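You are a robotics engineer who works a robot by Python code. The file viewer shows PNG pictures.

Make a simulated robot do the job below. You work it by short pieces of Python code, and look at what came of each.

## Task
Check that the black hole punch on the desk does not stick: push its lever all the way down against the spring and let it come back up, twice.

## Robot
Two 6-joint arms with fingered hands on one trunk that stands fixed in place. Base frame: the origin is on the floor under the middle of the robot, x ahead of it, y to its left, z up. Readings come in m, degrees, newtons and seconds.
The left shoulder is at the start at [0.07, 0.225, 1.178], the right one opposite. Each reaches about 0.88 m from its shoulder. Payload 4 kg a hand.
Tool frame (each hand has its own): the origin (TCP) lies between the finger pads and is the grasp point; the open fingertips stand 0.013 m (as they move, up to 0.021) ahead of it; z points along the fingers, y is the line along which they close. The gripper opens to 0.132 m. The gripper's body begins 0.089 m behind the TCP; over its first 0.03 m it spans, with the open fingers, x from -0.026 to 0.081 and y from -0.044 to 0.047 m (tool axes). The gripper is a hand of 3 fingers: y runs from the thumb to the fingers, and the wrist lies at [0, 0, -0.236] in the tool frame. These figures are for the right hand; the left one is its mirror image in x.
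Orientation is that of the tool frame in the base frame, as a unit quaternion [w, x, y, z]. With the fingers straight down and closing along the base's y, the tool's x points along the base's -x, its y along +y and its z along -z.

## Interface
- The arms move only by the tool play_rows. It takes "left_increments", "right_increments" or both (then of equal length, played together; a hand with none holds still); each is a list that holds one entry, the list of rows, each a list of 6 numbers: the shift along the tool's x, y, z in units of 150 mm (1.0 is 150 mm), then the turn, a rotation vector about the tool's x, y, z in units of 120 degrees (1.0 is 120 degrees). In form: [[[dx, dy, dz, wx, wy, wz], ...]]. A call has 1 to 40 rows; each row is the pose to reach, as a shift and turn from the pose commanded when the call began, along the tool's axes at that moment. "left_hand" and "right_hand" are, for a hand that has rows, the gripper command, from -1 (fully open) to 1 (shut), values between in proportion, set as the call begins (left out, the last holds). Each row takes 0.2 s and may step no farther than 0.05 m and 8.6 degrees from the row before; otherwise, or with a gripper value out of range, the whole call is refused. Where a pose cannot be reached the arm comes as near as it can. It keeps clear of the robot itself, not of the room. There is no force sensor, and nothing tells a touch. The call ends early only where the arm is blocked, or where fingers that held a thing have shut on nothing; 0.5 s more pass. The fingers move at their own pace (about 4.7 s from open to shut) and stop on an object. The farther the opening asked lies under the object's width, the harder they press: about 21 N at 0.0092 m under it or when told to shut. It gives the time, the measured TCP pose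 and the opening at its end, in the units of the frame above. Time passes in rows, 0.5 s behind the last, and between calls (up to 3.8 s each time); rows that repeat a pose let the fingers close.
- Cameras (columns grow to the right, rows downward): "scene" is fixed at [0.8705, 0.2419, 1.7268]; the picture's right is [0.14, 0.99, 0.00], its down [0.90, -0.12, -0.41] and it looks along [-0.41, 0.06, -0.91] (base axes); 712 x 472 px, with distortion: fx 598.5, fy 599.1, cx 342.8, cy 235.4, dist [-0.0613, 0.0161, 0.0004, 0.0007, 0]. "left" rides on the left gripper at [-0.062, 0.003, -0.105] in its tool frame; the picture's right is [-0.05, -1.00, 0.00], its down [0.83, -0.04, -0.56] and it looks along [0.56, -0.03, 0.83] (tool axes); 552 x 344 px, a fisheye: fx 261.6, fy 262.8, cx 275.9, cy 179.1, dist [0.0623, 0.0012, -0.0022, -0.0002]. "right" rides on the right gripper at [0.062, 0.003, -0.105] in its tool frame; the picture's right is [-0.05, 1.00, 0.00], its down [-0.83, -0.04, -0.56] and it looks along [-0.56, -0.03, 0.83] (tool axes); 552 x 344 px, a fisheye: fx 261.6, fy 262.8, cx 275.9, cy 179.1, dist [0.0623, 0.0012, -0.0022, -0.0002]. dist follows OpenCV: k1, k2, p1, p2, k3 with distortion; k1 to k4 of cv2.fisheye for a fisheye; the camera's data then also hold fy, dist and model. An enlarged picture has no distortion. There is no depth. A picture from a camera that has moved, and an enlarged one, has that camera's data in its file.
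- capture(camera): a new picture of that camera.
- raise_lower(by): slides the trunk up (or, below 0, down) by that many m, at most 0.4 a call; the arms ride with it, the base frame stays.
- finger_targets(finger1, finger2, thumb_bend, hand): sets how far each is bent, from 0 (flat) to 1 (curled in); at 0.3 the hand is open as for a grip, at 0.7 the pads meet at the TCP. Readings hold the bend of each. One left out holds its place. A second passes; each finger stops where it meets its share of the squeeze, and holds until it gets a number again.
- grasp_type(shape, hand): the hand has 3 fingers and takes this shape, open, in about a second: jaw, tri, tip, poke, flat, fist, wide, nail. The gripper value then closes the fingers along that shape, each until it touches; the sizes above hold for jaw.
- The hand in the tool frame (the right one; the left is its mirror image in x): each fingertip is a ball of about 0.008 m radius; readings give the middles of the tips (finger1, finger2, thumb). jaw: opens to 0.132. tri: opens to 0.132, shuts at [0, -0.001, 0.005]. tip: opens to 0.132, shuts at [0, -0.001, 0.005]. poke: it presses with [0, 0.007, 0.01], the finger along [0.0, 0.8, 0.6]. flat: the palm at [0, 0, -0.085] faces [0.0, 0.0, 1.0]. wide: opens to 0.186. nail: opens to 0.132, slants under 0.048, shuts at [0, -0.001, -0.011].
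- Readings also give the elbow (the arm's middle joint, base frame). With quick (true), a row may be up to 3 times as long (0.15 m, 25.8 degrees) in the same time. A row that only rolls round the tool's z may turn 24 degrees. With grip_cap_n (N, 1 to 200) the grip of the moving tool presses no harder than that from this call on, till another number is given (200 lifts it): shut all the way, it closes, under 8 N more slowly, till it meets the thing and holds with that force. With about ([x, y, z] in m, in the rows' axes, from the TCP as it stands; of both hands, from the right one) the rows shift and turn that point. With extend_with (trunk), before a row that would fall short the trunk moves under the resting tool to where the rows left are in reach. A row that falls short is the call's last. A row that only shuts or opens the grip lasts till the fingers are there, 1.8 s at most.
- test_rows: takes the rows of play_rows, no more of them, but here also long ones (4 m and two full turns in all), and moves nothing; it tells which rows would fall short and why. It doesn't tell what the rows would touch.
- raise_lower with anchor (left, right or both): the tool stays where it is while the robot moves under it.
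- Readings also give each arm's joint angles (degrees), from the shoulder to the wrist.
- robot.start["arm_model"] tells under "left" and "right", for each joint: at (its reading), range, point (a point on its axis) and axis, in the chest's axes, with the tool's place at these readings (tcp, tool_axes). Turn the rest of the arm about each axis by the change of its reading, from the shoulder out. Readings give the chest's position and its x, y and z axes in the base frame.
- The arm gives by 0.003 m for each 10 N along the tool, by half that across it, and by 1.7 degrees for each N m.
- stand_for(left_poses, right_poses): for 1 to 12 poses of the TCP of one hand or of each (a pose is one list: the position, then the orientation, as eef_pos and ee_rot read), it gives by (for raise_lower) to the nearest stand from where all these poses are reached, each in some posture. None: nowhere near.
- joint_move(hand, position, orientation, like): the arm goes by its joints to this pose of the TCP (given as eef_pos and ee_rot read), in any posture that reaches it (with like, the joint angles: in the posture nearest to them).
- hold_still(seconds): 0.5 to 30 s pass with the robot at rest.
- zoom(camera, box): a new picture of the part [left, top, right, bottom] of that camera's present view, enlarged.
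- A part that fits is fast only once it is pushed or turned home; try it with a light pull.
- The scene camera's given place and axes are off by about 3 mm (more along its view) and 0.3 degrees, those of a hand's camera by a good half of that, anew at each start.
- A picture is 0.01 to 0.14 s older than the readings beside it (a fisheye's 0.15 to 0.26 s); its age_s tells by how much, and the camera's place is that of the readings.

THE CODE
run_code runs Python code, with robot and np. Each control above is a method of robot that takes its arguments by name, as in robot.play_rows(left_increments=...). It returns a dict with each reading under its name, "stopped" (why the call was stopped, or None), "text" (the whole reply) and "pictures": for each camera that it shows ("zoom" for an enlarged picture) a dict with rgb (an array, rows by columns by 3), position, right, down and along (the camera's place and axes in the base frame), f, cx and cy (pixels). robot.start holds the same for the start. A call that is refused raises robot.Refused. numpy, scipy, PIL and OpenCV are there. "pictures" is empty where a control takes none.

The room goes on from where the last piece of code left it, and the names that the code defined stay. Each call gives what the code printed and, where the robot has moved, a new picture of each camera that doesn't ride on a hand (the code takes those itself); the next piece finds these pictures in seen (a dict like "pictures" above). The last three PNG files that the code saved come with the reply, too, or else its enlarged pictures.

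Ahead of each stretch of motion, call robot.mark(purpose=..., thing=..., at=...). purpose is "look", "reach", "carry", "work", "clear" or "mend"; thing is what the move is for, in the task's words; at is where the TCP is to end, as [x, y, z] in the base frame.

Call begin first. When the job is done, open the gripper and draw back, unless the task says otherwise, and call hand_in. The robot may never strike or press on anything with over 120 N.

Request:
begin()

```text
The code runs in /workdir/runs/start0.
t: 0.0
left_eef_pos: [0.4128, 0.4565, 0.9212]
left_ee_rot: [-0.035, 0.001, 0.999, 0.005]
left_width: 0.132
left_shape: jaw
left_bend: [0.3, 0.3, 0.3]
left_fingertips: [[-0.0123, 0.0737, 0.0056], [0.0118, 0.0735, 0.0047], [-0.0001, -0.0743, 0.0048]]
left_joint angles: [172.0, 81.4, 0.0, 111.7, 95.6, 82.3, -68.4]
left_elbow: [0.1072, 0.5462, 1.2187]
right_eef_pos: [0.6422, -0.083, 0.9393]
right_ee_rot: [0.0, 0.005, 1.0, -0.004]
right_width: 0.1319
right_shape: jaw
right_bend: [0.3, 0.3, 0.3]
right_fingertips: [[0.0122, 0.0737, 0.005], [-0.0121, 0.074, 0.0057], [-0.0001, -0.0753, 0.0042]]
right_joint angles: [125.4, -17.5, 0.0, 66.8, 11.3, -56.8, -81.1]
right_elbow: [0.3383, -0.1283, 1.3316]
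trunk travel left (down, up): [-0.711, 0.129]
chest position: [0.0228, 0.0001, 1.1768]
chest axes: [[0.9998, 0.0, -0.0191], [0.0, 1.0, 0.0], [0.0191, 0.0, 0.9998]]
at 0 s; pictures: scene
```

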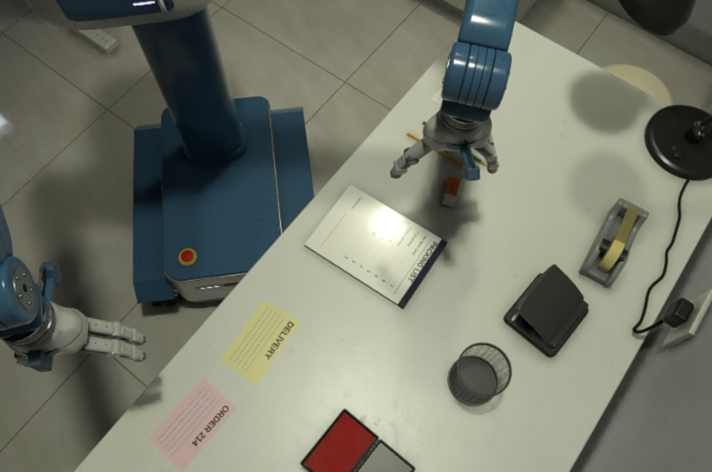

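```python
from PIL import Image
print(robot.start.keys())
print(robot.start['arm_model'])
z=robot.zoom(camera='scene', box=[488,250,608,370])
print(z['text'])
p=z['pictures']['zoom']
print({k:v for k,v in p.items() if k!='rgb'}, p['rgb'].shape)
Image.fromarray(p['rgb']).save('z.png')
for c in ['left','right']:
    r=robot.capture(camera=c)
    Image.fromarray(r['pictures'][c]['rgb']).save(c+'.png')
    print({k:v for k,v in r['pictures'][c].items() if k!='rgb'})
print({k:v for k,v in robot.start['pictures']['scene'].items() if k!='rgb'})
```

```text
dict_keys(['stopped', 'text', 't', 'left_eef_pos', 'left_ee_rot', 'left_width', 'left_shape', 'left_bend', 'left_fingertips', 'left_joint angles', 'left_elbow', 'right_eef_pos', 'right_ee_rot', 'right_width', 'right_shape', 'right_bend', 'right_fingertips', 'right_joint angles', 'right_elbow', 'trunk travel left (down, up)', 'chest position', 'chest axes', 'pictures', 'arm_model'])
{'left': {'at': [171.99, 81.42, 0.0, 111.72, 95.65, 82.3, -68.35], 'range': [[-66.0, 170.0], [-23.0, 147.0], [0.0, 0.0], [2.0, 144.0], [-164.0, 164.0], [-115.0, 115.0], [-172.0, 172.0]], 'point': [[0.0475, 0.1549, 0.0014], [0.0475, 0.2249, 0.0014], [0.0492, 0.3206, 0.0157], [0.083, 0.5439, 0.0455], [0.1876, 0.5343, 0.0314], [0.3852, 0.4553, -0.0046], [0.3834, 0.4558, -0.0596]], 'axis': [[0.0, -1.0, 0.0], [-0.9927, 0.0, 0.1204], [0.0, 0.0, 0.0], [-0.1191, 0.1492, -0.9816], [-0.9156, 0.3659, 0.1667], [0.3704, 0.9288, -0.004], [0.0323, -0.0085, 0.9994]], 'slides': [False, False, False, False, False, False, False], 'tcp': [0.3776, 0.4573, -0.2408], 'tool_axes': [[-0.9995, 0.0016, 0.0323], [0.0019, 1.0, 0.0085], [-0.0323, 0.0085, -0.9994]]}, 'right': {'at': [125.42, -17.53, 0.0, 66.83, 11.27, -56.8, -81.1], 'range': [[-66.0, 170.0], [-23.0, 147.0], [0.0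, 0.0], [2.0, 144.0], [-164.0, 164.0], [-115.0, 115.0], [-172.0, 172.0]], 'point': [[0.0475, -0.1551, 0.0013], [0.0475, -0.2251, 0.0013], [0.1216, -0.1959, 0.0562], [0.3125, -0.1279, 0.1603], [0.4128, -0.1075, 0.133], [0.596, -0.082, 0.0217], [0.5981, -0.0823, -0.0332]], 'axis': [[0.0, -1.0, 0.0], [0.595, 0.0, -0.8037], [0.0, 0.0, 0.0], [-0.2421, 0.9536, -0.1792], [0.8486, 0.1186, -0.5156], [0.1455, -0.9893, 0.0121], [0.039, -0.0064, -0.9992]], 'slides': [False, False, False, False, False, False, False], 'tcp': [0.6052, -0.0835, -0.2144], 'tool_axes': [[-0.9992, 0.009, -0.0391], [0.0092, 0.9999, -0.0061], [0.039, -0.0064, -0.9992]]}}
3.90 times; it has an f, cx and cy of its own
{'position': array([0.8705, 0.2419, 1.7268]), 'right': array([0.1356, 0.9908, 0.    ]), 'down': array([ 0.9041, -0.1237, -0.4091]), 'along': array([-0.4053,  0.0555, -0.9125]), 'f': 2335.2, 'cx': -452.7, 'cy': -57.2, 'age_s': 0.022} (475, 712, 3)
{'position': array([0.4823, 0.4587, 1.0212]), 'right': array([ 0.0484, -0.9988, -0.0117]), 'down': array([-0.7901, -0.0454,  0.6112]), 'along': array([-0.611 , -0.0203, -0.7914]), 'f': 261.6, 'cx': 275.9, 'cy': 179.1, 'fy': 262.8, 'dist': array([ 0.0623,  0.0012, -0.0022, -0.0002]), 'model': 'fisheye', 'age_s': 0.204}
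{'position': array([ 0.5796, -0.0795,  1.0439]), 'right': array([ 0.0612,  0.9981, -0.008 ]), 'down': array([ 0.8292, -0.0464,  0.557 ]), 'along': array([ 0.5555, -0.0407, -0.8305]), 'f': 261.6, 'cx': 275.9, 'cy': 179.1, 'fy': 262.8, 'dist': array([ 0.0623,  0.0012, -0.0022, -0.0002]), 'model': 'fisheye', 'age_s': 0.192}
{'position': array([0.8705, 0.2419, 1.7268]), 'right': array([0.1356, 0.9908, 0.    ]), 'down': array([ 0.9041, -0.1237, -0.4091]), 'along': array([-0.4053,  0.0555, -0.9125]), 'f': 598.5, 'cx': 342.8, 'cy': 235.4, 'fy': 599.1, 'dist': array([-0.0613,  0.0161,  0.0004,  0.0007,  0.    ]), 'model': 'radial', 'age_s': 0.022}
at 0 s; pictures: z.png, left.png, right.png
```

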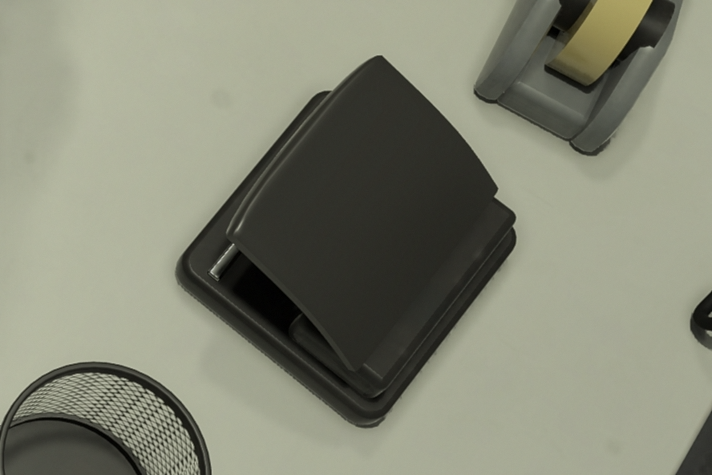

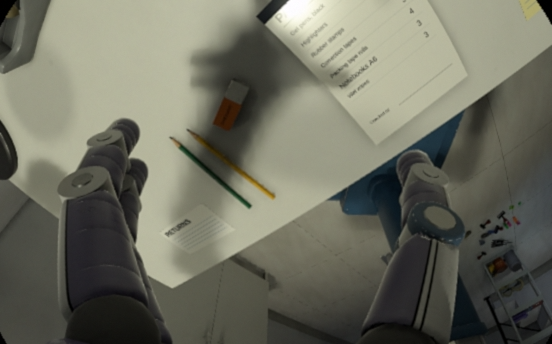

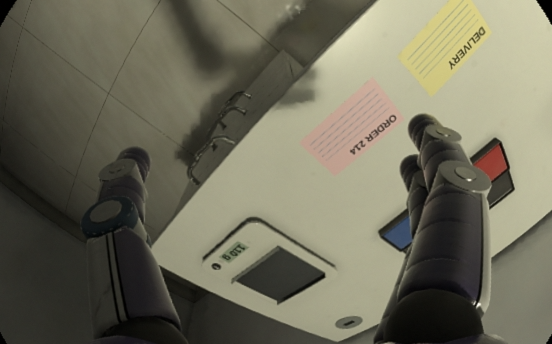

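```python
import cv2
from scipy.spatial.transform import Rotation as Rot
def ray(p,u,v):
    f=p['f']; fy=p.get('fy',f)
    K=np.array([[f,0,p['cx']],[0,fy,p['cy']],[0,0,1.]])
    pt=np.array([[[u,v]]],float)
    m=p.get('model')
    if m=='fisheye': n=cv2.fisheye.undistortPoints(pt,K,np.array(p['dist'],float))[0,0]
    elif m=='radial': n=cv2.undistortPoints(pt,K,np.array(p['dist'],float))[0,0]
    else: n=np.array([(u-p['cx'])/f,(v-p['cy'])/fy])
    d=n[0]*np.array(p['right'])+n[1]*np.array(p['down'])+np.array(p['along'])
    return np.array(p['position'],float), d/np.linalg.norm(d)
def onz(p,u,v,z):
    o,d=ray(p,u,v); return o+d*(z-o[2])/d[2]
def proj(p,X):
    X=np.atleast_2d(np.array(X,float))-np.array(p['position'])
    c=np.stack([X@np.array(p['right']),X@np.array(p['down']),X@np.array(p['along'])],1)
    f=p['f']; fy=p.get('fy',f)
    K=np.array([[f,0,p['cx']],[0,fy,p['cy']],[0,0,1.]])
    m=p.get('model')
    if m=='fisheye': return cv2.fisheye.projectPoints(c[:,None,:],np.zeros(3),np.zeros(3),K,np.array(p['dist'],float))[0][:,0]
    if m=='radial': return cv2.projectPoints(c,np.zeros(3),np.zeros(3),K,np.array(p['dist'],float))[0][:,0]
    return np.stack([f*c[:,0]/c[:,2]+p['cx'],fy*c[:,1]/c[:,2]+p['cy']],1)
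def tri(rs):
    A=np.zeros((3,3));b=np.zeros(3)
    for o,d in rs:
        M=np.eye(3)-np.outer(d,d);A+=M;b+=M@o
    X=np.linalg.solve(A,b)
    return X,[round(float(np.linalg.norm(np.cross(X-o,d))),4) for o,d in rs]
def zoom(cam,box,name=None,gamma=None):
    p=robot.zoom(camera=cam,box=box)['pictures']['zoom']
    if name:
        im=p['rgb']
        if gamma: im=(255*(im/255.)**gamma).astype(np.uint8)
        Image.fromarray(im).save(name)
    return p
S0=robot.start['pictures']['scene']
L0=robot.capture(camera='left')['pictures']['left']
R0=robot.capture(camera='right')['pictures']['right']
print(tri([ray(S0,351,184),ray(L0,378,146)]))
print(tri([ray(S0,304,244),ray(L0,467,75)]))
print(tri([ray(S0,205,379),ray(R0,374,79)]))
print(tri([ray(S0,151,437),ray(R0,301,143)]))
print(tri([ray(S0,222,359),ray(R0,399,55)]))
print(tri([ray(S0,254,385),ray(R0,431,95)]))
ZP=zoom('scene',[488,262,608,362],'zp.png',0.55)
ZS=zoom('scene',[290,170,470,320],'zs.png')
ZL=zoom('left',[240,0,500,170],'zl.png')
```

```text
(array([0.33570573, 0.33031017, 0.75431427]), [0.0014, 0.0014])
(array([0.43795661, 0.23008899, 0.74040759]), [0.0017, 0.0017])
(array([0.65243128, 0.03827638, 0.71801486]), [0.0, 0.0])
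(array([ 0.73672751, -0.05527846,  0.72133202]), [0.0025, 0.0025])
(array([0.62135281, 0.06918174, 0.71783876]), [0.001, 0.001])
(array([0.6721487 , 0.1209682 , 0.72246492]), [0.0021, 0.0021])
at 0 s; pictures: zp.png, zs.png, zl.png
```

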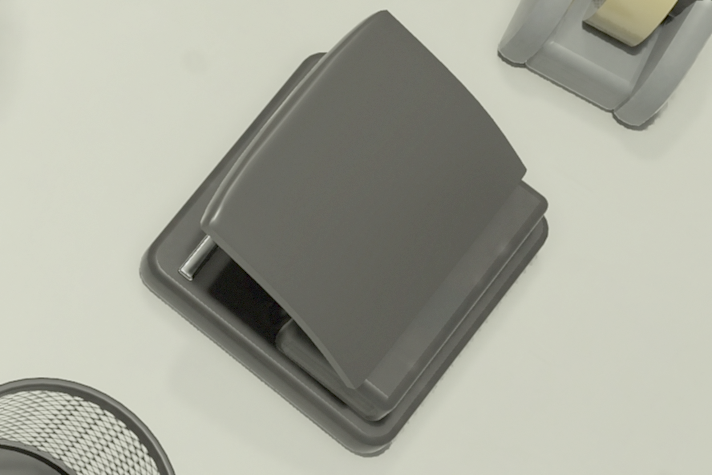

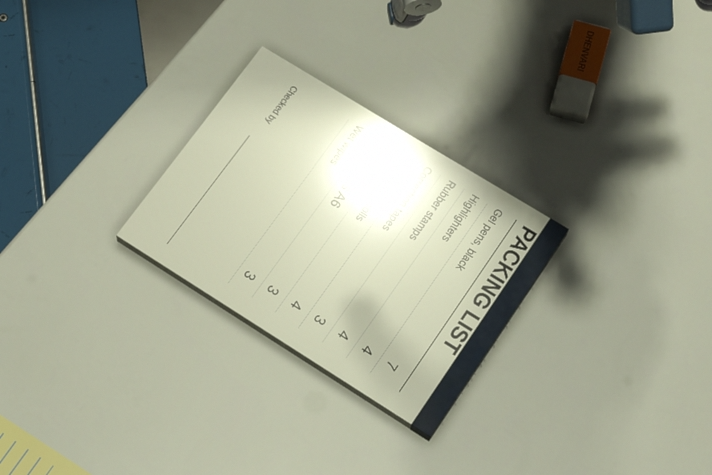

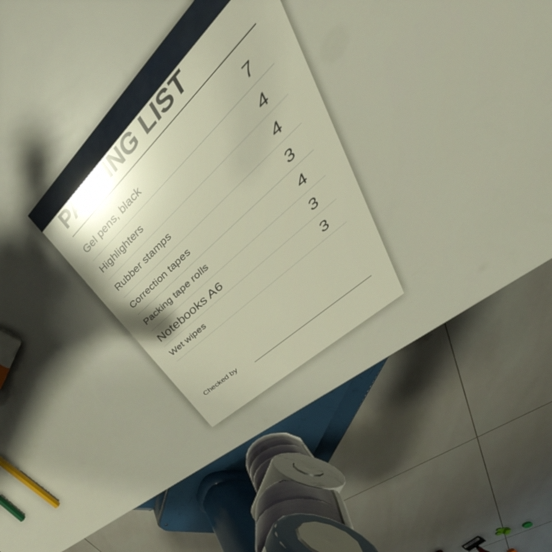

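```python
print(tri([ray(ZS,568,229),ray(ZL,28,215)]))
print(tri([ray(ZS,263,46),ray(ZL,213,426)]))
print(tri([ray(ZS,117,236),ray(ZL,403,293)]))
print(tri([ray(ZS,399,391),ray(ZL,256,23)]))
ZS2=zoom('scene',[130,290,330,472],'zs.png')
ZR=zoom('right',[290,0,500,190],'zr.png')
for z in [0.72,0.735]:
    print(z,[onz(ZP,u,v,z).round(4) for u,v in [(133,268),(372,462),(556,228),(318,45)]])
```

```text
(array([0.46813997, 0.48418408, 0.73564374]), [0.0035, 0.0035])
(array([0.33448209, 0.33005302, 0.74983618]), [0.001, 0.001])
(array([0.43859846, 0.23052488, 0.74114318]), [0.0026, 0.0026])
(array([0.55123025, 0.37215342, 0.73850657]), [0.0032, 0.0032])
0.72 [array([0.619 , 0.5557, 0.72  ]), array([0.7009, 0.6234, 0.72  ]), array([0.6254, 0.7157, 0.72  ]), array([0.5425, 0.6475, 0.72  ])]
0.735 [array([0.6227, 0.551 , 0.735 ]), array([0.7035, 0.6177, 0.735 ]), array([0.629 , 0.7086, 0.735 ]), array([0.5474, 0.6414, 0.735 ])]
at 0 s; pictures: zs.png, zr.png
```

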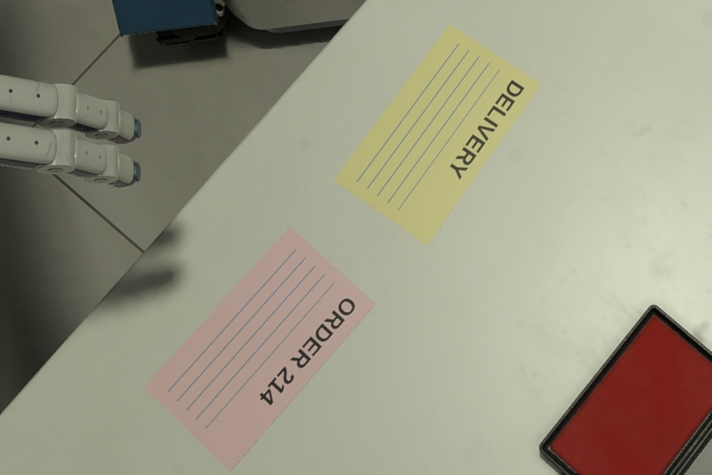

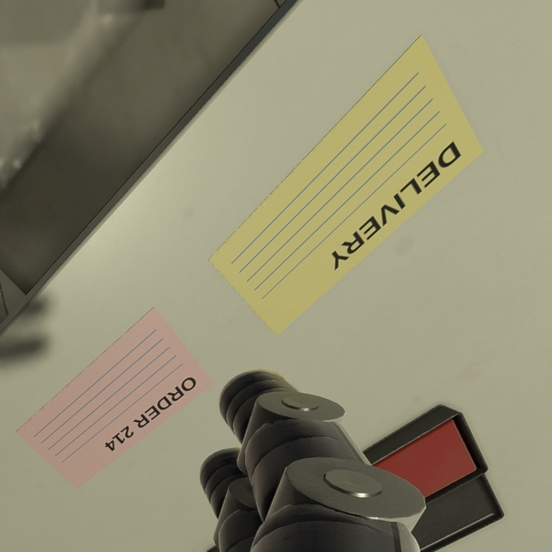

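```python
for a,b in [((449,24),(421,35)),((538,85),(482,151)),((427,245),(278,335)),((335,181),(208,259)),((290,226),(154,306)),((376,303),(213,383)),((231,470),(78,488)),((145,387),(15,431))]:
    print(tri([ray(ZS2,*a),ray(ZR,*b)]))
ZA=zoom('scene',[498,290,558,340],'za.png',0.5)
ZB=zoom('scene',[520,315,580,365],'zb.png',0.5)
ZC=zoom('scene',[530,260,600,320],'zc.png',0.5)
```

```text
(array([0.5260449 , 0.15033161, 0.72110639]), [0.0012, 0.0012])
(array([0.57737891, 0.20664717, 0.72270366]), [0.0016, 0.0016])
(array([0.67409377, 0.12417753, 0.7217343 ]), [0.0008, 0.0008])
(array([0.6234691 , 0.06652006, 0.717376  ]), [0.0007, 0.0007])
(array([0.64974125, 0.03591113, 0.71872118]), [0.0002, 0.0002])
(array([0.70660413, 0.08841294, 0.7201323 ]), [0.0001, 0.0001])
(array([ 0.79416445, -0.00598396,  0.72154909]), [0.0007, 0.0007])
(array([ 0.73813614, -0.05925669,  0.71823025]), [0.0011, 0.0011])
at 0 s; pictures: za.png, zb.png, zc.png
```

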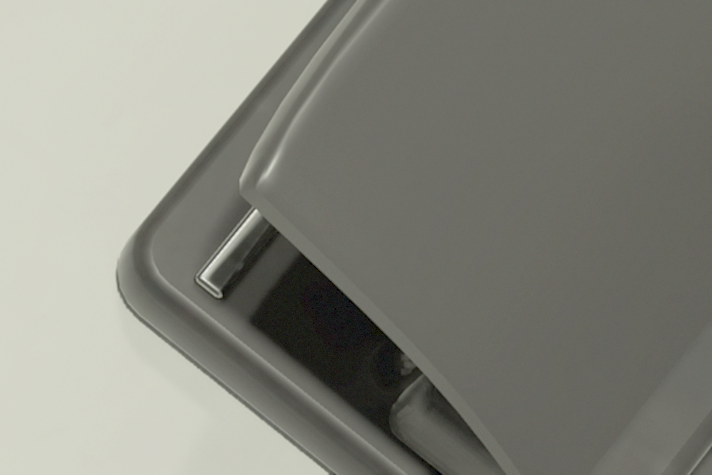

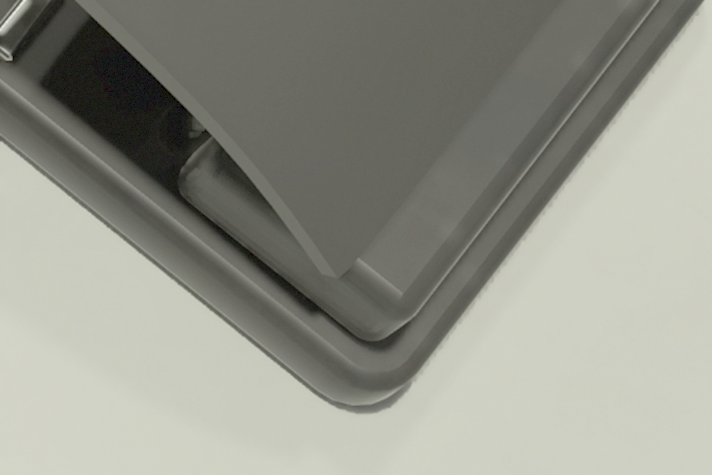

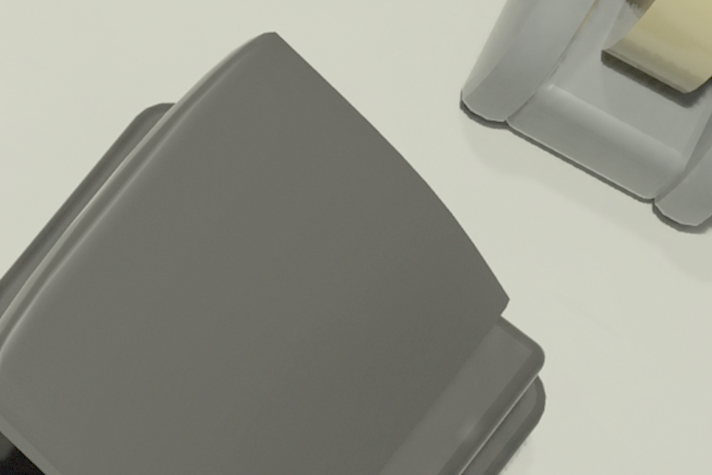

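```python
zt=0.72
# base outline: near sides seen at the bottom, far sides at the top
A=onz(ZP,133,268,0.725);B=onz(ZP,372,462,0.723);C=onz(ZP,556,228,0.73);D=onz(ZP,318,45,0.732)
print(A,B,C,D)
ctr=(A+B+C+D)/4
u=((B-A)+(C-D));u[2]=0;u/=np.linalg.norm(u); v=np.array([-u[1],u[0],0])
print(ctr,u,np.degrees(np.arctan2(u[1],u[0])))
def loc(X): 
    X=np.array(X);return np.array([(X-ctr)@u,(X-ctr)@v,X[2]])
print([loc(x).round(4) for x in (A,B,C,D)])
for nm,a,b in [('front',(210,232),(387,10)),('rear',(355,388),(526,170)),('block',(386,401),(548,200))]:
    for z in np.arange(0.74,0.83,0.01):
        P=loc(onz(ZP,*a,z));Q=loc(onz(ZP,*b,z))
        print(nm,P.round(4),Q.round(4),round((P[1]+Q[1])/2,4))
```

```text
[0.62022942 0.55414485 0.725     ] [0.70144796 0.622283   0.723     ] [0.6277931  0.71100035 0.73      ] [0.54645769 0.64263865 0.732     ]
[0.62398204 0.63251671 0.7275    ] [0.76581035 0.64306649 0.        ] 40.02086193531252
[array([-0.0533, -0.0576,  0.725 ]), array([ 0.0527, -0.0577,  0.723 ]), array([0.0534, 0.0577, 0.73  ]), array([-0.0529,  0.0576,  0.732 ])]
front [-0.0406 -0.0337  0.74  ] [-0.0417  0.0827  0.74  ] 0.0245
front [-0.0408 -0.038   0.75  ] [-0.0419  0.0772  0.75  ] 0.0196
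front [-0.041  -0.0423  0.76  ] [-0.0421  0.0718  0.76  ] 0.0147
front [-0.0412 -0.0466  0.77  ] [-0.0423  0.0663  0.77  ] 0.0099
front [-0.0415 -0.0509  0.78  ] [-0.0425  0.0608  0.78  ] 0.005
front [-0.0417 -0.0552  0.79  ] [-0.0427  0.0553  0.79  ] 0.0001
front [-0.0419 -0.0595  0.8   ] [-0.0429  0.0499  0.8   ] -0.0048
front [-0.0421 -0.0637  0.81  ] [-0.0431  0.0444  0.81  ] -0.0097
front [-0.0423 -0.068   0.82  ] [-0.0433  0.0389  0.82  ] -0.0146
rear [ 0.0314 -0.0463  0.74  ] [0.0319 0.064  0.74  ] 0.0088
rear [ 0.0304 -0.0505  0.75  ] [0.031  0.0587 0.75  ] 0.0041
rear [ 0.0295 -0.0547  0.76  ] [0.03   0.0535 0.76  ] -0.0006
rear [ 0.0285 -0.0589  0.77  ] [0.0291 0.0482 0.77  ] -0.0053
rear [ 0.0276 -0.063   0.78  ] [0.0281 0.0429 0.78  ] -0.0101
rear [ 0.0266 -0.0672  0.79  ] [0.0272 0.0376 0.79  ] -0.0148
rear [ 0.0257 -0.0714  0.8   ] [0.0262 0.0323 0.8   ] -0.0195
rear [ 0.0247 -0.0755  0.81  ] [0.0253 0.027  0.81  ] -0.0242
rear [ 0.0238 -0.0797  0.82  ] [0.0243 0.0217 0.82  ] -0.029
block [ 0.0422 -0.0429  0.74  ] [0.0442 0.0596 0.74  ] 0.0084
block [ 0.0411 -0.0471  0.75  ] [0.0432 0.0544 0.75  ] 0.0037
block [ 0.0401 -0.0513  0.76  ] [0.0421 0.0491 0.76  ] -0.0011
block [ 0.039  -0.0555  0.77  ] [0.041  0.0439 0.77  ] -0.0058
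block [ 0.038  -0.0597  0.78  ] [0.0399 0.0387 0.78  ] -0.0105
block [ 0.0369 -0.0639  0.79  ] [0.0388 0.0334 0.79  ] -0.0152
block [ 0.0358 -0.0681  0.8   ] [0.0378 0.0282 0.8   ] -0.0199
block [ 0.0348 -0.0723  0.81  ] [0.0367 0.0229 0.81  ] -0.0247
block [ 0.0337 -0.0765  0.82  ] [0.0356 0.0177 0.82  ] -0.0294
at 0 s; pictures: none, as the robot has not moved
```

```python
def onv(p,px,vv):
    o,d=ray(p,*px); t=(vv-(o-ctr)@v)/(d@v); return loc(o+t*d)
print('far side');[print(onv(ZC,q,0.055).round(4)) for q in [(275,32),(340,97),(400,157),(450,214),(485,262),(509,299)]]
ZT=zoom('scene',[520,0,712,200],'zt.png',0.6)
def q2R(q): return Rot.from_quat([q[1],q[2],q[3],q[0]])
def R2q(R):
    q=R.as_quat(); return [q[3],q[0],q[1],q[2]]
ez=np.array([0,0,1.])
def Rtool(tilt):
    a=np.radians(tilt); zz=np.sin(a)*u-np.cos(a)*ez; yy=v; xx=np.cross(yy,zz)
    return Rot.from_matrix(np.stack([xx,yy,zz],1))
def W(uu,vv,zz): 
    X=ctr+uu*u+vv*v; X[2]=zz; return X
def rows_from(P0,R0_,poses):
    return [[ (list(R0_.inv().apply(P-P0)/0.15)+list(np.degrees((R0_.inv()*R).as_rotvec())/120)) for P,R in poses]]
Pc=np.array(robot.start['left_eef_pos']);Rc=q2R(robot.start['left_ee_rot'])
for tilt in [0,10,15,20,25]:
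    R=Rtool(tilt)
    poses=[(W(-0.02,0,0.84),R),(W(-0.02,0,0.80),R),(W(-0.03,0,0.755),R)]
    r=robot.test_rows(left_increments=rows_from(Pc,Rc,poses))
    print(tilt,r['text'])
```

```text
far side
[-0.0428  0.055   0.7906]
[-0.0239  0.055   0.7848]
[-0.0065  0.055   0.7794]
[0.0091 0.055  0.7725]
[0.0213 0.055  0.7646]
[0.0304 0.055  0.7577]
0 left hand would fall short: row 1, 2, 3 (row 1: joint 4 at its end (1 is at the shoulder); short by 0.072 m and 11.0 degrees; no clear posture reaches the last pose from here; it does with the tool turned by [19.0, -23.0, 0.0] degrees about the base axes; with extend_with the robot looks for a place from which the rows are in reach)
left fingertips at the last pose, as now bent (base frame): [[0.563, 0.679, 0.752], [0.545, 0.663, 0.752], [0.65, 0.557, 0.755]]
10 left hand would fall short: row 1, 2, 3 (row 1: joint 4 at its end (1 is at the shoulder); short by 0.033 m and 5.0 degrees; another posture of the arm reaches the last pose; with extend_with the robot looks for a place from which the rows are in reach)
left fingertips at the last pose, as now bent (base frame): [[0.564, 0.679, 0.754], [0.546, 0.664, 0.75], [0.65, 0.557, 0.755]]
15 left hand would fall short: row 1, 2, 3 (row 1: joint 4 at its end (1 is at the shoulder); short by 0.007 m and 1.0 degrees; another posture of the arm reaches the last pose; with extend_with the robot looks for a place from which the rows are in reach)
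left fingertips at the last pose, as now bent (base frame): [[0.564, 0.679, 0.756], [0.546, 0.664, 0.749], [0.651, 0.557, 0.755]]
20 left hand would fall short: row 3 (row 3: joint 4 at its end (1 is at the shoulder); short by 0.035 m and 0.0 degrees; another posture of the arm reaches the last pose; with extend_with the robot looks for a place from which the rows are in reach)
left fingertips at the last pose, as now bent (base frame): [[0.564, 0.679, 0.757], [0.547, 0.665, 0.748], [0.651, 0.558, 0.755]]
25 every row is in reach
left fingertips at the last pose, as now bent (base frame): [[0.564, 0.679, 0.758], [0.547, 0.665, 0.748], [0.651, 0.558, 0.755]]
at 0 s; pictures: scene, zt.png
```

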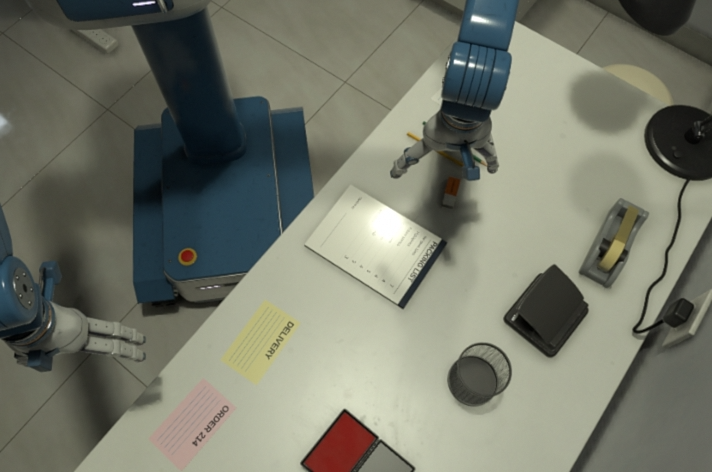

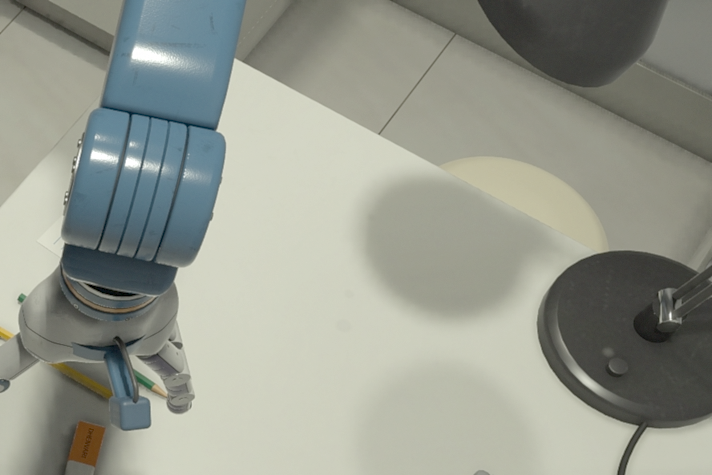

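```python
from scipy.optimize import least_squares
AM=robot.start['arm_model']['left']
CP=np.array(robot.start['chest position']);CA=np.array(robot.start['chest axes'])
def fk(q,cp=CP,ca=CA):
    R=np.eye(3);t=np.zeros(3);pts=[]
    for i in range(7):
        a=np.array(AM['axis'][i]);p=np.array(AM['point'][i])
        pts.append(R@p+t)
        if np.linalg.norm(a)<0.5: continue
        Ri=Rot.from_rotvec(a/np.linalg.norm(a)*np.radians(q[i]-AM['at'][i])).as_matrix()
        t=t+R@(p-Ri@p);R=R@Ri
    tcp=R@np.array(AM['tcp'])+t; T=R@np.array(AM['tool_axes']).T
    return cp+ca.T@tcp, ca.T@T, [cp+ca.T@p for p in pts]
q0=np.array(AM['at'])
print(fk(q0)[0],Pc, fk(q0)[2][3], fk(q0)[2][5])
def ik(P,R,qi,cp=CP):
    idx=[0,1,3,4,5,6]
    def f(x):
        q=np.zeros(7);q[idx]=x
        p,T,_=fk(q,cp)
        return np.r_[(p-P)*5,(Rot.from_matrix(T)*R.inv()).as_rotvec()]
    s=least_squares(f,np.array(qi)[idx]);q=np.zeros(7);q[idx]=s.x
    return q,np.linalg.norm(s.fun)
for j4 in [2,10,20,30,40,50,60]:
    q=q0.copy();q[3]=j4;pts=fk(q)[2];print(j4,np.linalg.norm(pts[5]-pts[1]).round(4))
from scipy.spatial.transform import Slerp
for tilt,dz in [(20,0),(25,0),(15,-0.08),(20,-0.08)]:
    print('tilt',tilt,dz)
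    R=Rtool(tilt);q=q0.copy();sl=Slerp([0,1],Rot.concatenate([Rc,R]));cp=CP+dz*ez
    for s in np.linspace(0.1,1,10):
        q,e=ik((Pc+dz*ez)*(1-s)+s*W(-0.02,0,0.83),sl(s),q,cp)
        if round(s*10)%3==1: print(q.round(0),round(e,4),fk(q,cp)[2][3].round(3),fk(q,cp)[2][5].round(3))
    q,e=ik(W(-0.03,0,0.75),R,q,cp);print(q.round(0),round(e,4),fk(q,cp)[2][3].round(3),fk(q,cp)[2][5].round(3))
for tilt in [10,15,20,25]:
    R=Rtool(tilt)
    print(tilt,robot.stand_for(left_poses=[list(W(-0.02,0,0.83))+R2q(R),list(W(-0.03,0,0.745))+R2q(R)])['text'])
for z in [1.0,1.1,1.2,1.3]: print(onz(S0,622,5,z),onz(S0,660,33,z))
```

```text
[0.3957252 0.4574    0.928836 ] [0.4128 0.4565 0.9212] [0.10665245 0.544      1.2207056 ] [0.4078351 0.4554    1.1648436]
2 0.641
10 0.6429
20 0.6407
30 0.6338
40 0.622
50 0.6054
60 0.5843
tilt 20 0
[154.  61.   0. 104. 111.  61. -72.] 0.0 [0.164 0.508 1.304] [0.44  0.468 1.148]
[141.  53.   0.  90. 121.  46. -70.] 0.0 [0.215 0.484 1.308] [0.472 0.506 1.12 ]
[126.  46.   0.  75. 137.  36. -71.] 0.0 [0.269 0.458 1.284] [0.507 0.539 1.088]
[108.  40.   0.  53. 159.  32. -74.] 0.0 [0.316 0.43  1.225] [0.547 0.568 1.052]
[ 94.  37.   0.  46. 172.  27. -81.] 0.0 [0.331 0.417 1.166] [0.539 0.561 0.972]
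tilt 25 0
[155.  62.   0. 104. 110.  61. -71.] 0.0 [0.161 0.51  1.302] [0.438 0.467 1.148]
[143.  55.   0.  93. 116.  45. -67.] 0.0 [0.206 0.49  1.305] [0.464 0.502 1.119]
[128.  48.   0.  79. 127.  32. -63.] 0.0 [0.259 0.464 1.287] [0.495 0.531 1.084]
[111.  41.   0.  60. 147.  24. -64.] 0.0 [0.309 0.436 1.238] [0.532 0.555 1.044]
[ 97.  37.   0.  54. 162.  17. -72.] 0.0 [0.328 0.421 1.18 ] [0.524 0.549 0.964]
tilt 15 -0.08
[155.  61.   0. 103. 113.  62. -73.] 0.0 [0.163 0.507 1.228] [0.442 0.469 1.076]
[144.  53.   0.  89. 124.  52. -73.] 0.0 [0.209 0.481 1.239] [0.479 0.51  1.072]
[132.  46.   0.  72. 140.  47. -75.] 0.0 [0.258 0.456 1.225] [0.519 0.547 1.066]
[116.  40.   0.  49. 158.  48. -76.] 0.0 [0.306 0.432 1.178] [0.562 0.58  1.058]
[106.  39.   0.  48. 164.  40. -78.] 0.0 [0.32  0.428 1.138] [0.554 0.574 0.978]
tilt 20 -0.08
[156.  61.   0. 104. 111.  62. -72.] 0.0 [0.161 0.508 1.226] [0.44  0.468 1.076]
[146.  54.   0.  91. 120.  51. -70.] 0.0 [0.2   0.487 1.237] [0.472 0.506 1.072]
[135.  48.   0.  77. 132.  43. -69.] 0.0 [0.245 0.464 1.229] [0.507 0.539 1.064]
[121.  42.   0.  58. 148.  39. -69.] 0.0 [0.292 0.439 1.196] [0.547 0.568 1.052]
[110.  40.   0.  57. 154.  31. -71.] 0.0 [0.311 0.434 1.155] [0.539 0.561 0.972]
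10 by: None
15 by: -0.1
20 by: -0.1
25 by: -0.2
[0.1977113  0.79854941 1.        ] [0.26317587 0.84035899 1.        ]
[0.29027992 0.72196033 1.1       ] [0.34673725 0.75801735 1.1       ]
[0.38284853 0.64537126 1.2       ] [0.43029863 0.67567572 1.2       ]
[0.47541715 0.56878218 1.3       ] [0.51386002 0.59333409 1.3       ]
at 0 s; pictures: scene
```

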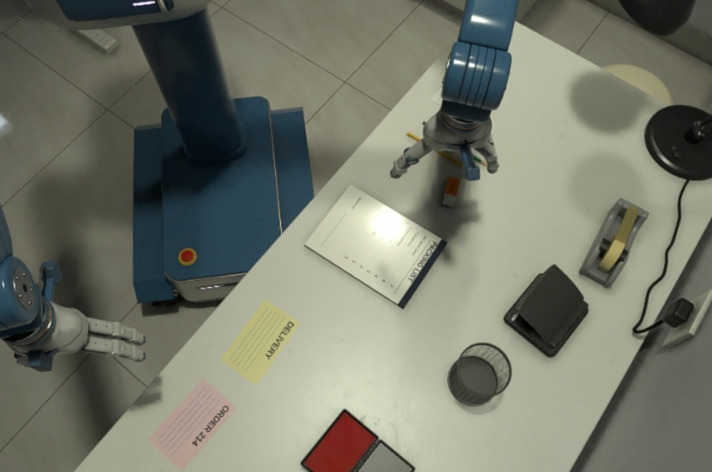

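```python
def Rtool2(tilt,side):
    return Rot.from_rotvec(u*np.radians(side))*Rtool(tilt)
for tilt in [18,20,22]:
  for side in [-10,-6,0,6,10]:
    R=Rtool2(tilt,side);q=np.array([108,40,0,53,159,32,-74.])
    q1,e=ik(W(-0.02,0,0.83),R,q);q2,e2=ik(W(-0.03,0,0.74),R,q1)
    poses=[(W(-0.02,0,0.84),R),(W(-0.02,0,0.80),R),(W(-0.03,0,0.76),R),(W(-0.03,0,0.735),R)]
    r=robot.test_rows(left_increments=rows_from(Pc,Rc,poses))
    tips=R.apply([[-0.012,0.008,0.005],[0.012,0.008,0.005],[0,-0.009,0.004]])
    print(tilt,side,q1.round(0),q2.round(0),tips[:,2].round(4),r['text'].split('\n')[0][:120])
```

```text
18 -10 [107.  43.   0.  50. 179.  35. -91.] [  89.   39.    0.   40.  198.   32. -102.] [-0.0024 -0.0097 -0.0022] left hand would fall short: row 1, 2, 3, 4 (row 1: joint 4 at its end (1 is at the shoulder); short by 0.034 m and 6.0 d
18 -6 [107.  42.   0.  50. 172.  35. -85.] [ 90.  38.   0.  40. 190.  32. -95.] [-0.0019 -0.0093 -0.0028] left hand would fall short: row 1, 2, 3, 4 (row 1: joint 4 at its end (1 is at the shoulder); short by 0.018 m and 3.0 d
18 0 [106.  39.   0.  49. 163.  36. -77.] [ 90.  36.   0.  40. 178.  32. -84.] [-0.001  -0.0085 -0.0038] left hand would fall short: row 2, 3, 4 (row 2: joint 4 at its end (1 is at the shoulder); short by 0.019 m and 0.0 degr
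18 6 [105.  36.   0.  48. 155.  39. -70.] [ 89.  33.   0.  38. 167.  34. -74.] [-0.0002 -0.0076 -0.0047] left hand would fall short: row 4 (row 4: joint 4 at its end (1 is at the shoulder); short by 0.014 m and 0.0 degrees; a
18 10 [103.  34.   0.  46. 151.  41. -66.] [ 87.  31.   0.  36. 162.  36. -69.] [ 0.0004 -0.0069 -0.0053] every row is in reach
20 -10 [109.  44.   0.  53. 176.  31. -90.] [  92.   40.    0.   44.  198.   28. -103.] [-0.002  -0.0101 -0.0021] left hand would fall short: row 1, 2, 3, 4 (row 1: joint 4 at its end (1 is at the shoulder); short by 0.024 m and 4.0 d
20 -6 [108.  42.   0.  53. 169.  31. -83.] [ 92.  38.   0.  45. 189.  27. -95.] [-0.0014 -0.0096 -0.0028] left hand would fall short: row 1, 2, 3, 4 (row 1: joint 4 at its end (1 is at the shoulder); short by 0.008 m and 1.0 d
20 0 [108.  40.   0.  53. 159.  32. -74.] [ 92.  36.   0.  44. 175.  27. -82.] [-0.0006 -0.0088 -0.0038] left hand would fall short: row 3, 4 (row 3: joint 4 at its end (1 is at the shoulder); short by 0.031 m and 0.0 degrees
20 6 [106.  37.   0.  52. 151.  35. -67.] [ 91.  34.   0.  43. 163.  30. -71.] [ 0.0002 -0.0079 -0.0047] every row is in reach
20 10 [105.  35.   0.  50. 146.  37. -63.] [ 90.  32.   0.  41. 157.  32. -66.] [ 0.0008 -0.0073 -0.0053] every row is in reach
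22 -10 [110.  45.   0.  56. 174.  27. -88.] [  93.   40.    0.   48.  199.   23. -105.] [-0.0015 -0.0104 -0.0021] left hand would fall short: row 1, 2, 3, 4 (row 1: joint 4 at its end (1 is at the shoulder); short by 0.018 m and 3.0 d
22 -6 [110.  43.   0.  57. 165.  27. -81.] [ 94.  39.   0.  48. 188.  23. -95.] [-0.001  -0.0099 -0.0027] left hand would fall short: row 2, 3, 4 (row 2: joint 4 at its end (1 is at the shoulder); short by 0.031 m and 0.0 degr
22 0 [109.  40.   0.  56. 155.  29. -71.] [ 93.  36.   0.  48. 172.  23. -80.] [-0.0001 -0.0091 -0.0037] left hand would fall short: row 4 (row 4: joint 4 at its end (1 is at the shoulder); short by 0.027 m and 0.0 degrees; a
22 6 [108.  37.   0.  55. 146.  32. -63.] [ 92.  34.   0.  46. 159.  26. -68.] [ 0.0007 -0.0082 -0.0046] every row is in reach
22 10 [107.  35.   0.  54. 141.  34. -58.] [ 91.  32.   0.  45. 152.  28. -61.] [ 0.0013 -0.0076 -0.0052] every row is in reach
at 0 s; pictures: scene
```

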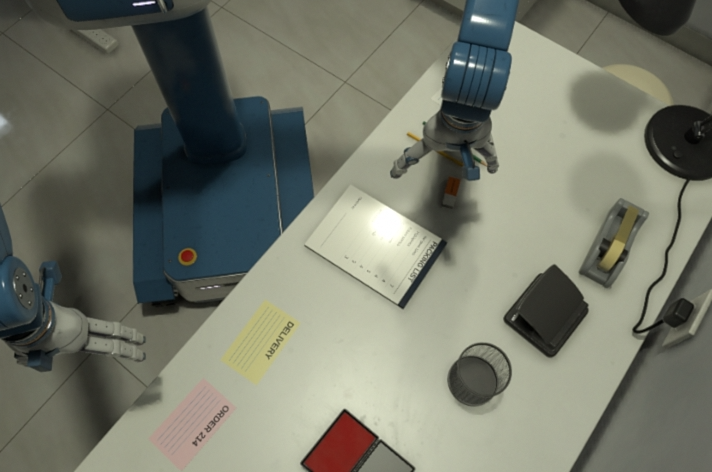

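```python
RT=Rtool2(20,10)
PH=W(-0.016,-0.005,0.83)
def ease(s): return 0.5-0.5*np.cos(np.pi*s)
sl=Slerp([0,1],Rot.concatenate([Rc,RT]))
ctrl=PH.copy();ctrl[2]=0.90
N=21;poses=[]
for i in range(1,N+1):
    s=ease(i/N)
    poses.append(((1-s)**2*Pc+2*s*(1-s)*ctrl+s*s*PH, sl(min(1,1-(1-s)**2))))
rows=rows_from(Pc,Rc,poses)
t=robot.test_rows(left_increments=rows);print(t['text'])
if 'every row is in reach' in t['text']:
    robot.mark(purpose='reach',thing='lever of the black hole punch',at=[float(x) for x in PH])
    r=robot.play_rows(left_increments=rows,left_hand=1)
    print(r['text'])
    Pcmd=PH.copy()
    print(loc(r['left_eef_pos']),np.degrees((q2R(r['left_ee_rot'])*RT.inv()).as_rotvec()))
    L1=robot.capture(camera='left')['pictures']['left'];Image.fromarray((255*(L1['rgb']/255.)**0.6).astype(np.uint8)).resize((1104,688),Image.LANCZOS).save('l1.png')
    ZP1=zoom('scene',[488,262,608,362],'zp.png',0.55)
```

```text
every row is in reach
left fingertips at the last pose, as now bent (base frame): [[0.577, 0.684, 0.845], [0.559, 0.671, 0.836], [0.663, 0.564, 0.817]]
t: 5.5
left_eef_pos: [0.6159, 0.6192, 0.8345]
left_ee_rot: [0.135, -0.322, 0.927, 0.135]
left_width: 0.0315
left_shape: jaw
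left_bend: [0.71, 0.71, 0.48]
left_fingertips: [[-0.0125, 0.0039, 0.0058], [0.0124, 0.0042, 0.0062], [0.0002, -0.0449, 0.0042]]
left_joint angles: [111.2, 37.4, 0.0, 57.5, 139.7, 34.7, -58.7]
left_elbow: [0.321, 0.4203, 1.2435]
right_eef_pos: [0.642, -0.0832, 0.9392]
right_ee_rot: [0.0, 0.007, 1.0, -0.005]
right_width: 0.1319
right_shape: jaw
right_bend: [0.3, 0.3, 0.3]
right_fingertips: [[0.0122, 0.0737, 0.005], [-0.0121, 0.074, 0.0057], [-0.0001, -0.0753, 0.0042]]
right_joint angles: [125.3, -17.5, 0.0, 66.6, 11.0, -57.0, -80.8]
right_elbow: [0.3387, -0.1269, 1.3308]
left joints allow a turn about the tool's z of: [110.0, -230.0]
trunk travel left (down, up): [-0.711, 0.129]
chest position: [0.0223, 0.0001, 1.1768]
chest axes: [[0.9998, 0.0, -0.0191], [0.0, 1.0, 0.0], [0.0191, 0.0, 0.9998]]
[-0.01475285 -0.00500079  0.8345    ] [-0.4550683  -0.38100345 -0.04850839]
at 7 s; pictures: scene, l1.png, zp.png
```

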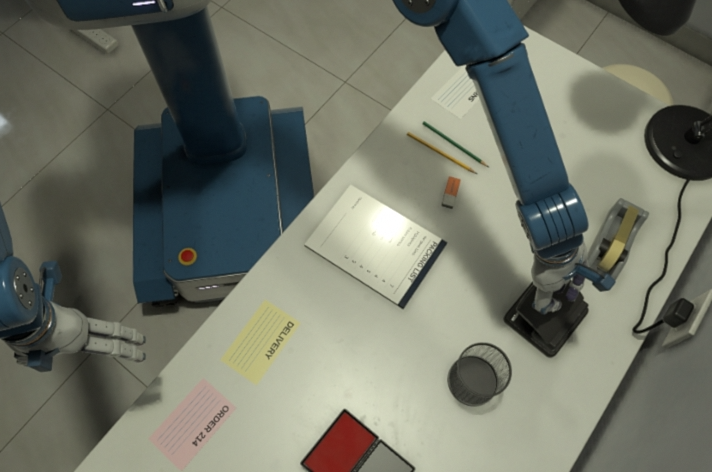

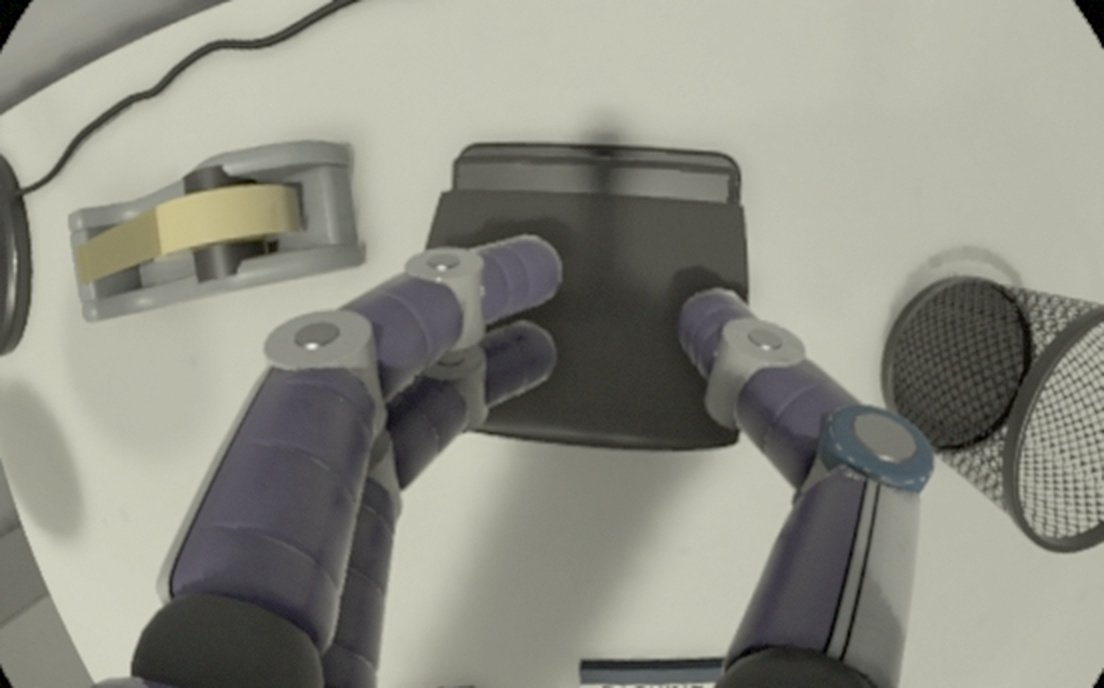

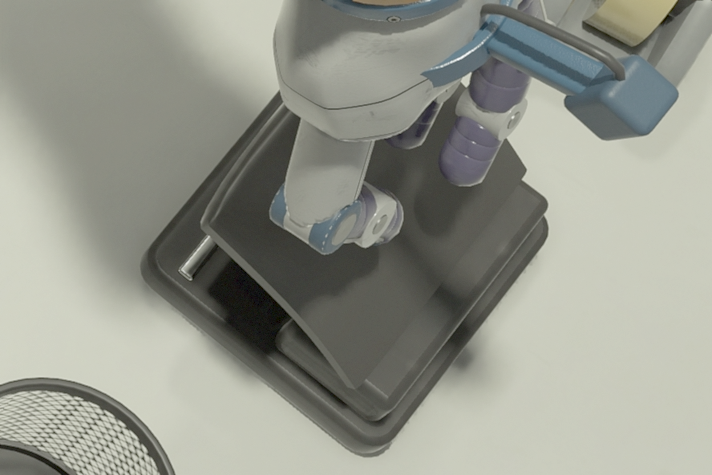

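```python
c=robot.capture(camera='left');print(c['text']);L1=c['pictures']['left']
print({k:v for k,v in L1.items() if k!='rgb'})
ZL1=zoom('left',[200,55,400,245],'zl1.png',0.5)
print(ZL1['rgb'].shape)
for nm,a,b in [('rear far',(526,170),(441/2,192/2)),('rear near',(355,388),(743/2,205/2)),('front near',(208,230),(738/2,441/2)),('base near rear',(372,462),(740/2,152/2))]:
    X,e=tri([ray(ZP,*a),ray(L1,*b)]);print(nm,loc(X).round(4),e)
Pm=np.array(r['left_eef_pos']);Rm=q2R(r['left_ee_rot'])
tips=Pm+Rm.apply(r['left_fingertips']);print([loc(t).round(4) for t in tips]);print(proj(ZP1,tips),proj(L1,tips)*2)
ZQ=zoom('scene',[520,285,580,335],'zq.png',0.55)
```

```text
taken
{'position': array([0.6408, 0.6202, 0.9517]), 'right': array([ 0.6711, -0.727 , -0.1455]), 'down': array([-0.6928, -0.6847,  0.2261]), 'along': array([-0.264 , -0.0509, -0.9632]), 'f': 261.6, 'cx': 275.9, 'cy': 179.1, 'fy': 262.8, 'dist': array([ 0.0623,  0.0012, -0.0022, -0.0002]), 'model': 'fisheye', 'age_s': 0.202}
(552, 552, 3)
rear far [0.0226 0.0419 0.7832] [0.0052, 0.0052]
rear near [ 0.0238 -0.0587  0.7696] [0.0048, 0.0048]
front near [-0.0468 -0.0593  0.8062] [0.0046, 0.0046]
base near rear [ 0.0473 -0.063   0.7346] [0.0041, 0.0041]
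[array([-0.001, -0.001,  0.834]), array([-2.430e-02,  8.000e-04,  8.253e-01]), array([-0.0135, -0.0486,  0.8232])]
[[439.84990018 156.4933774 ]
 [376.10131143 117.09748933]
 [317.48643452 243.61454758]] [[542.09221964 259.12050353]
 [536.84595628 350.75641361]
 [737.9454229  322.12811398]]
at 7 s; pictures: zl1.png, zq.png
```

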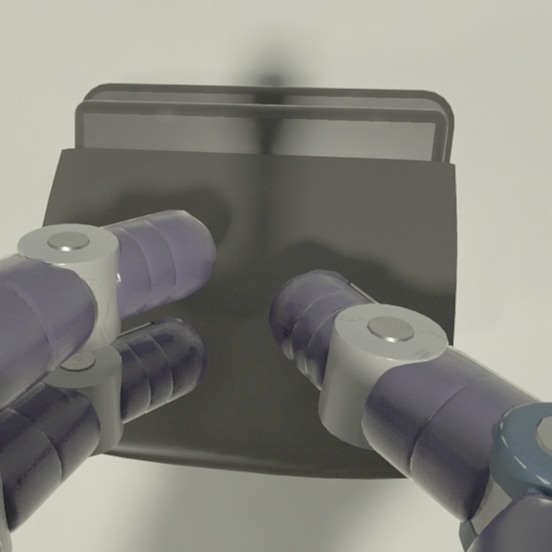

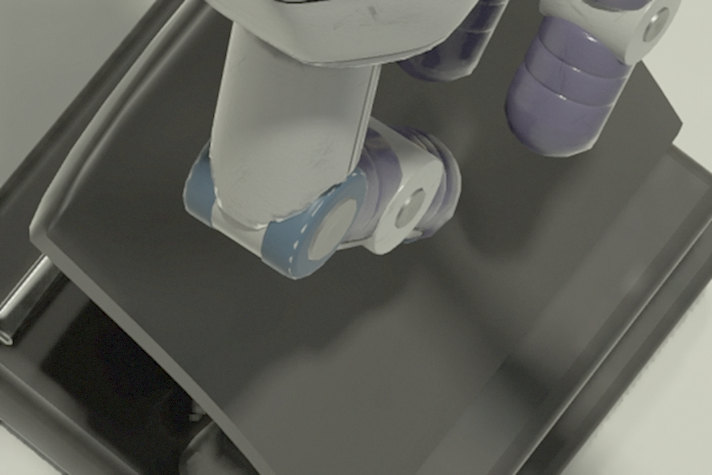

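```python
print(c.keys())
r=robot.hold_still(seconds=0.5)
def show(r):
    Pm=np.array(r['left_eef_pos']);Rm=q2R(r['left_ee_rot'])
    tips=Pm+Rm.apply(r['left_fingertips'])
    print('t',r['t'],'stopped',r['stopped'],'tcp',loc(Pm).round(4),'cmd',loc(Pcmd).round(4),'rot err',np.degrees((Rm*RT.inv()).as_rotvec()).round(2))
    print('bend',r['left_bend'],r['left_width'],r['left_fingertips'],r['left_joint angles'])
    print('tips',[loc(t).round(4) for t in tips]);return tips
tips=show(r)
L1=robot.capture(camera='left')['pictures']['left']
ZL1=zoom('left',[200,55,400,245],'zl1.png',0.5)
ZP1=zoom('scene',[488,262,608,362],'zp.png',0.55)
print(proj(ZP1,tips),proj(ZL1,tips))
print({k:v for k,v in ZL1.items() if k!='rgb'})
```

```text
dict_keys(['stopped', 'text', 'taken', 'pictures'])
t 7.5 stopped None tcp [-0.0145 -0.0025  0.8339] cmd [-0.016 -0.005  0.83 ] rot err [-0.46 -0.38 -0.05]
bend [0.71, 0.71, 0.69] 0.0002 [[-0.0125, 0.0039, 0.0058], [0.0124, 0.0042, 0.0062], [0.0001, -0.012, 0.0049]] [111.2, 37.5, 0.0, 57.5, 139.7, 34.7, -58.8]
tips [array([-7.000e-04,  1.500e-03,  8.334e-01]), array([-0.024 ,  0.0033,  0.8247]), array([-0.0129, -0.0136,  0.8274])]
[[444.11534318 152.29907499]
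 [380.38251518 113.01968254]
 [382.35868292 166.58798285]] [[178.65681254 236.50237402]
 [173.72573941 349.49799955]
 [258.62118317 303.22445509]]
{'position': array([0.6408, 0.6202, 0.9517]), 'right': array([ 0.6711, -0.727 , -0.1455]), 'down': array([-0.6928, -0.6848,  0.2261]), 'along': array([-0.264 , -0.0509, -0.9632]), 'f': 643.9, 'cx': 203.6, 'cy': 361.5, 'age_s': 0.214}
at 8 s; pictures: scene, zl1.png, zp.png
```

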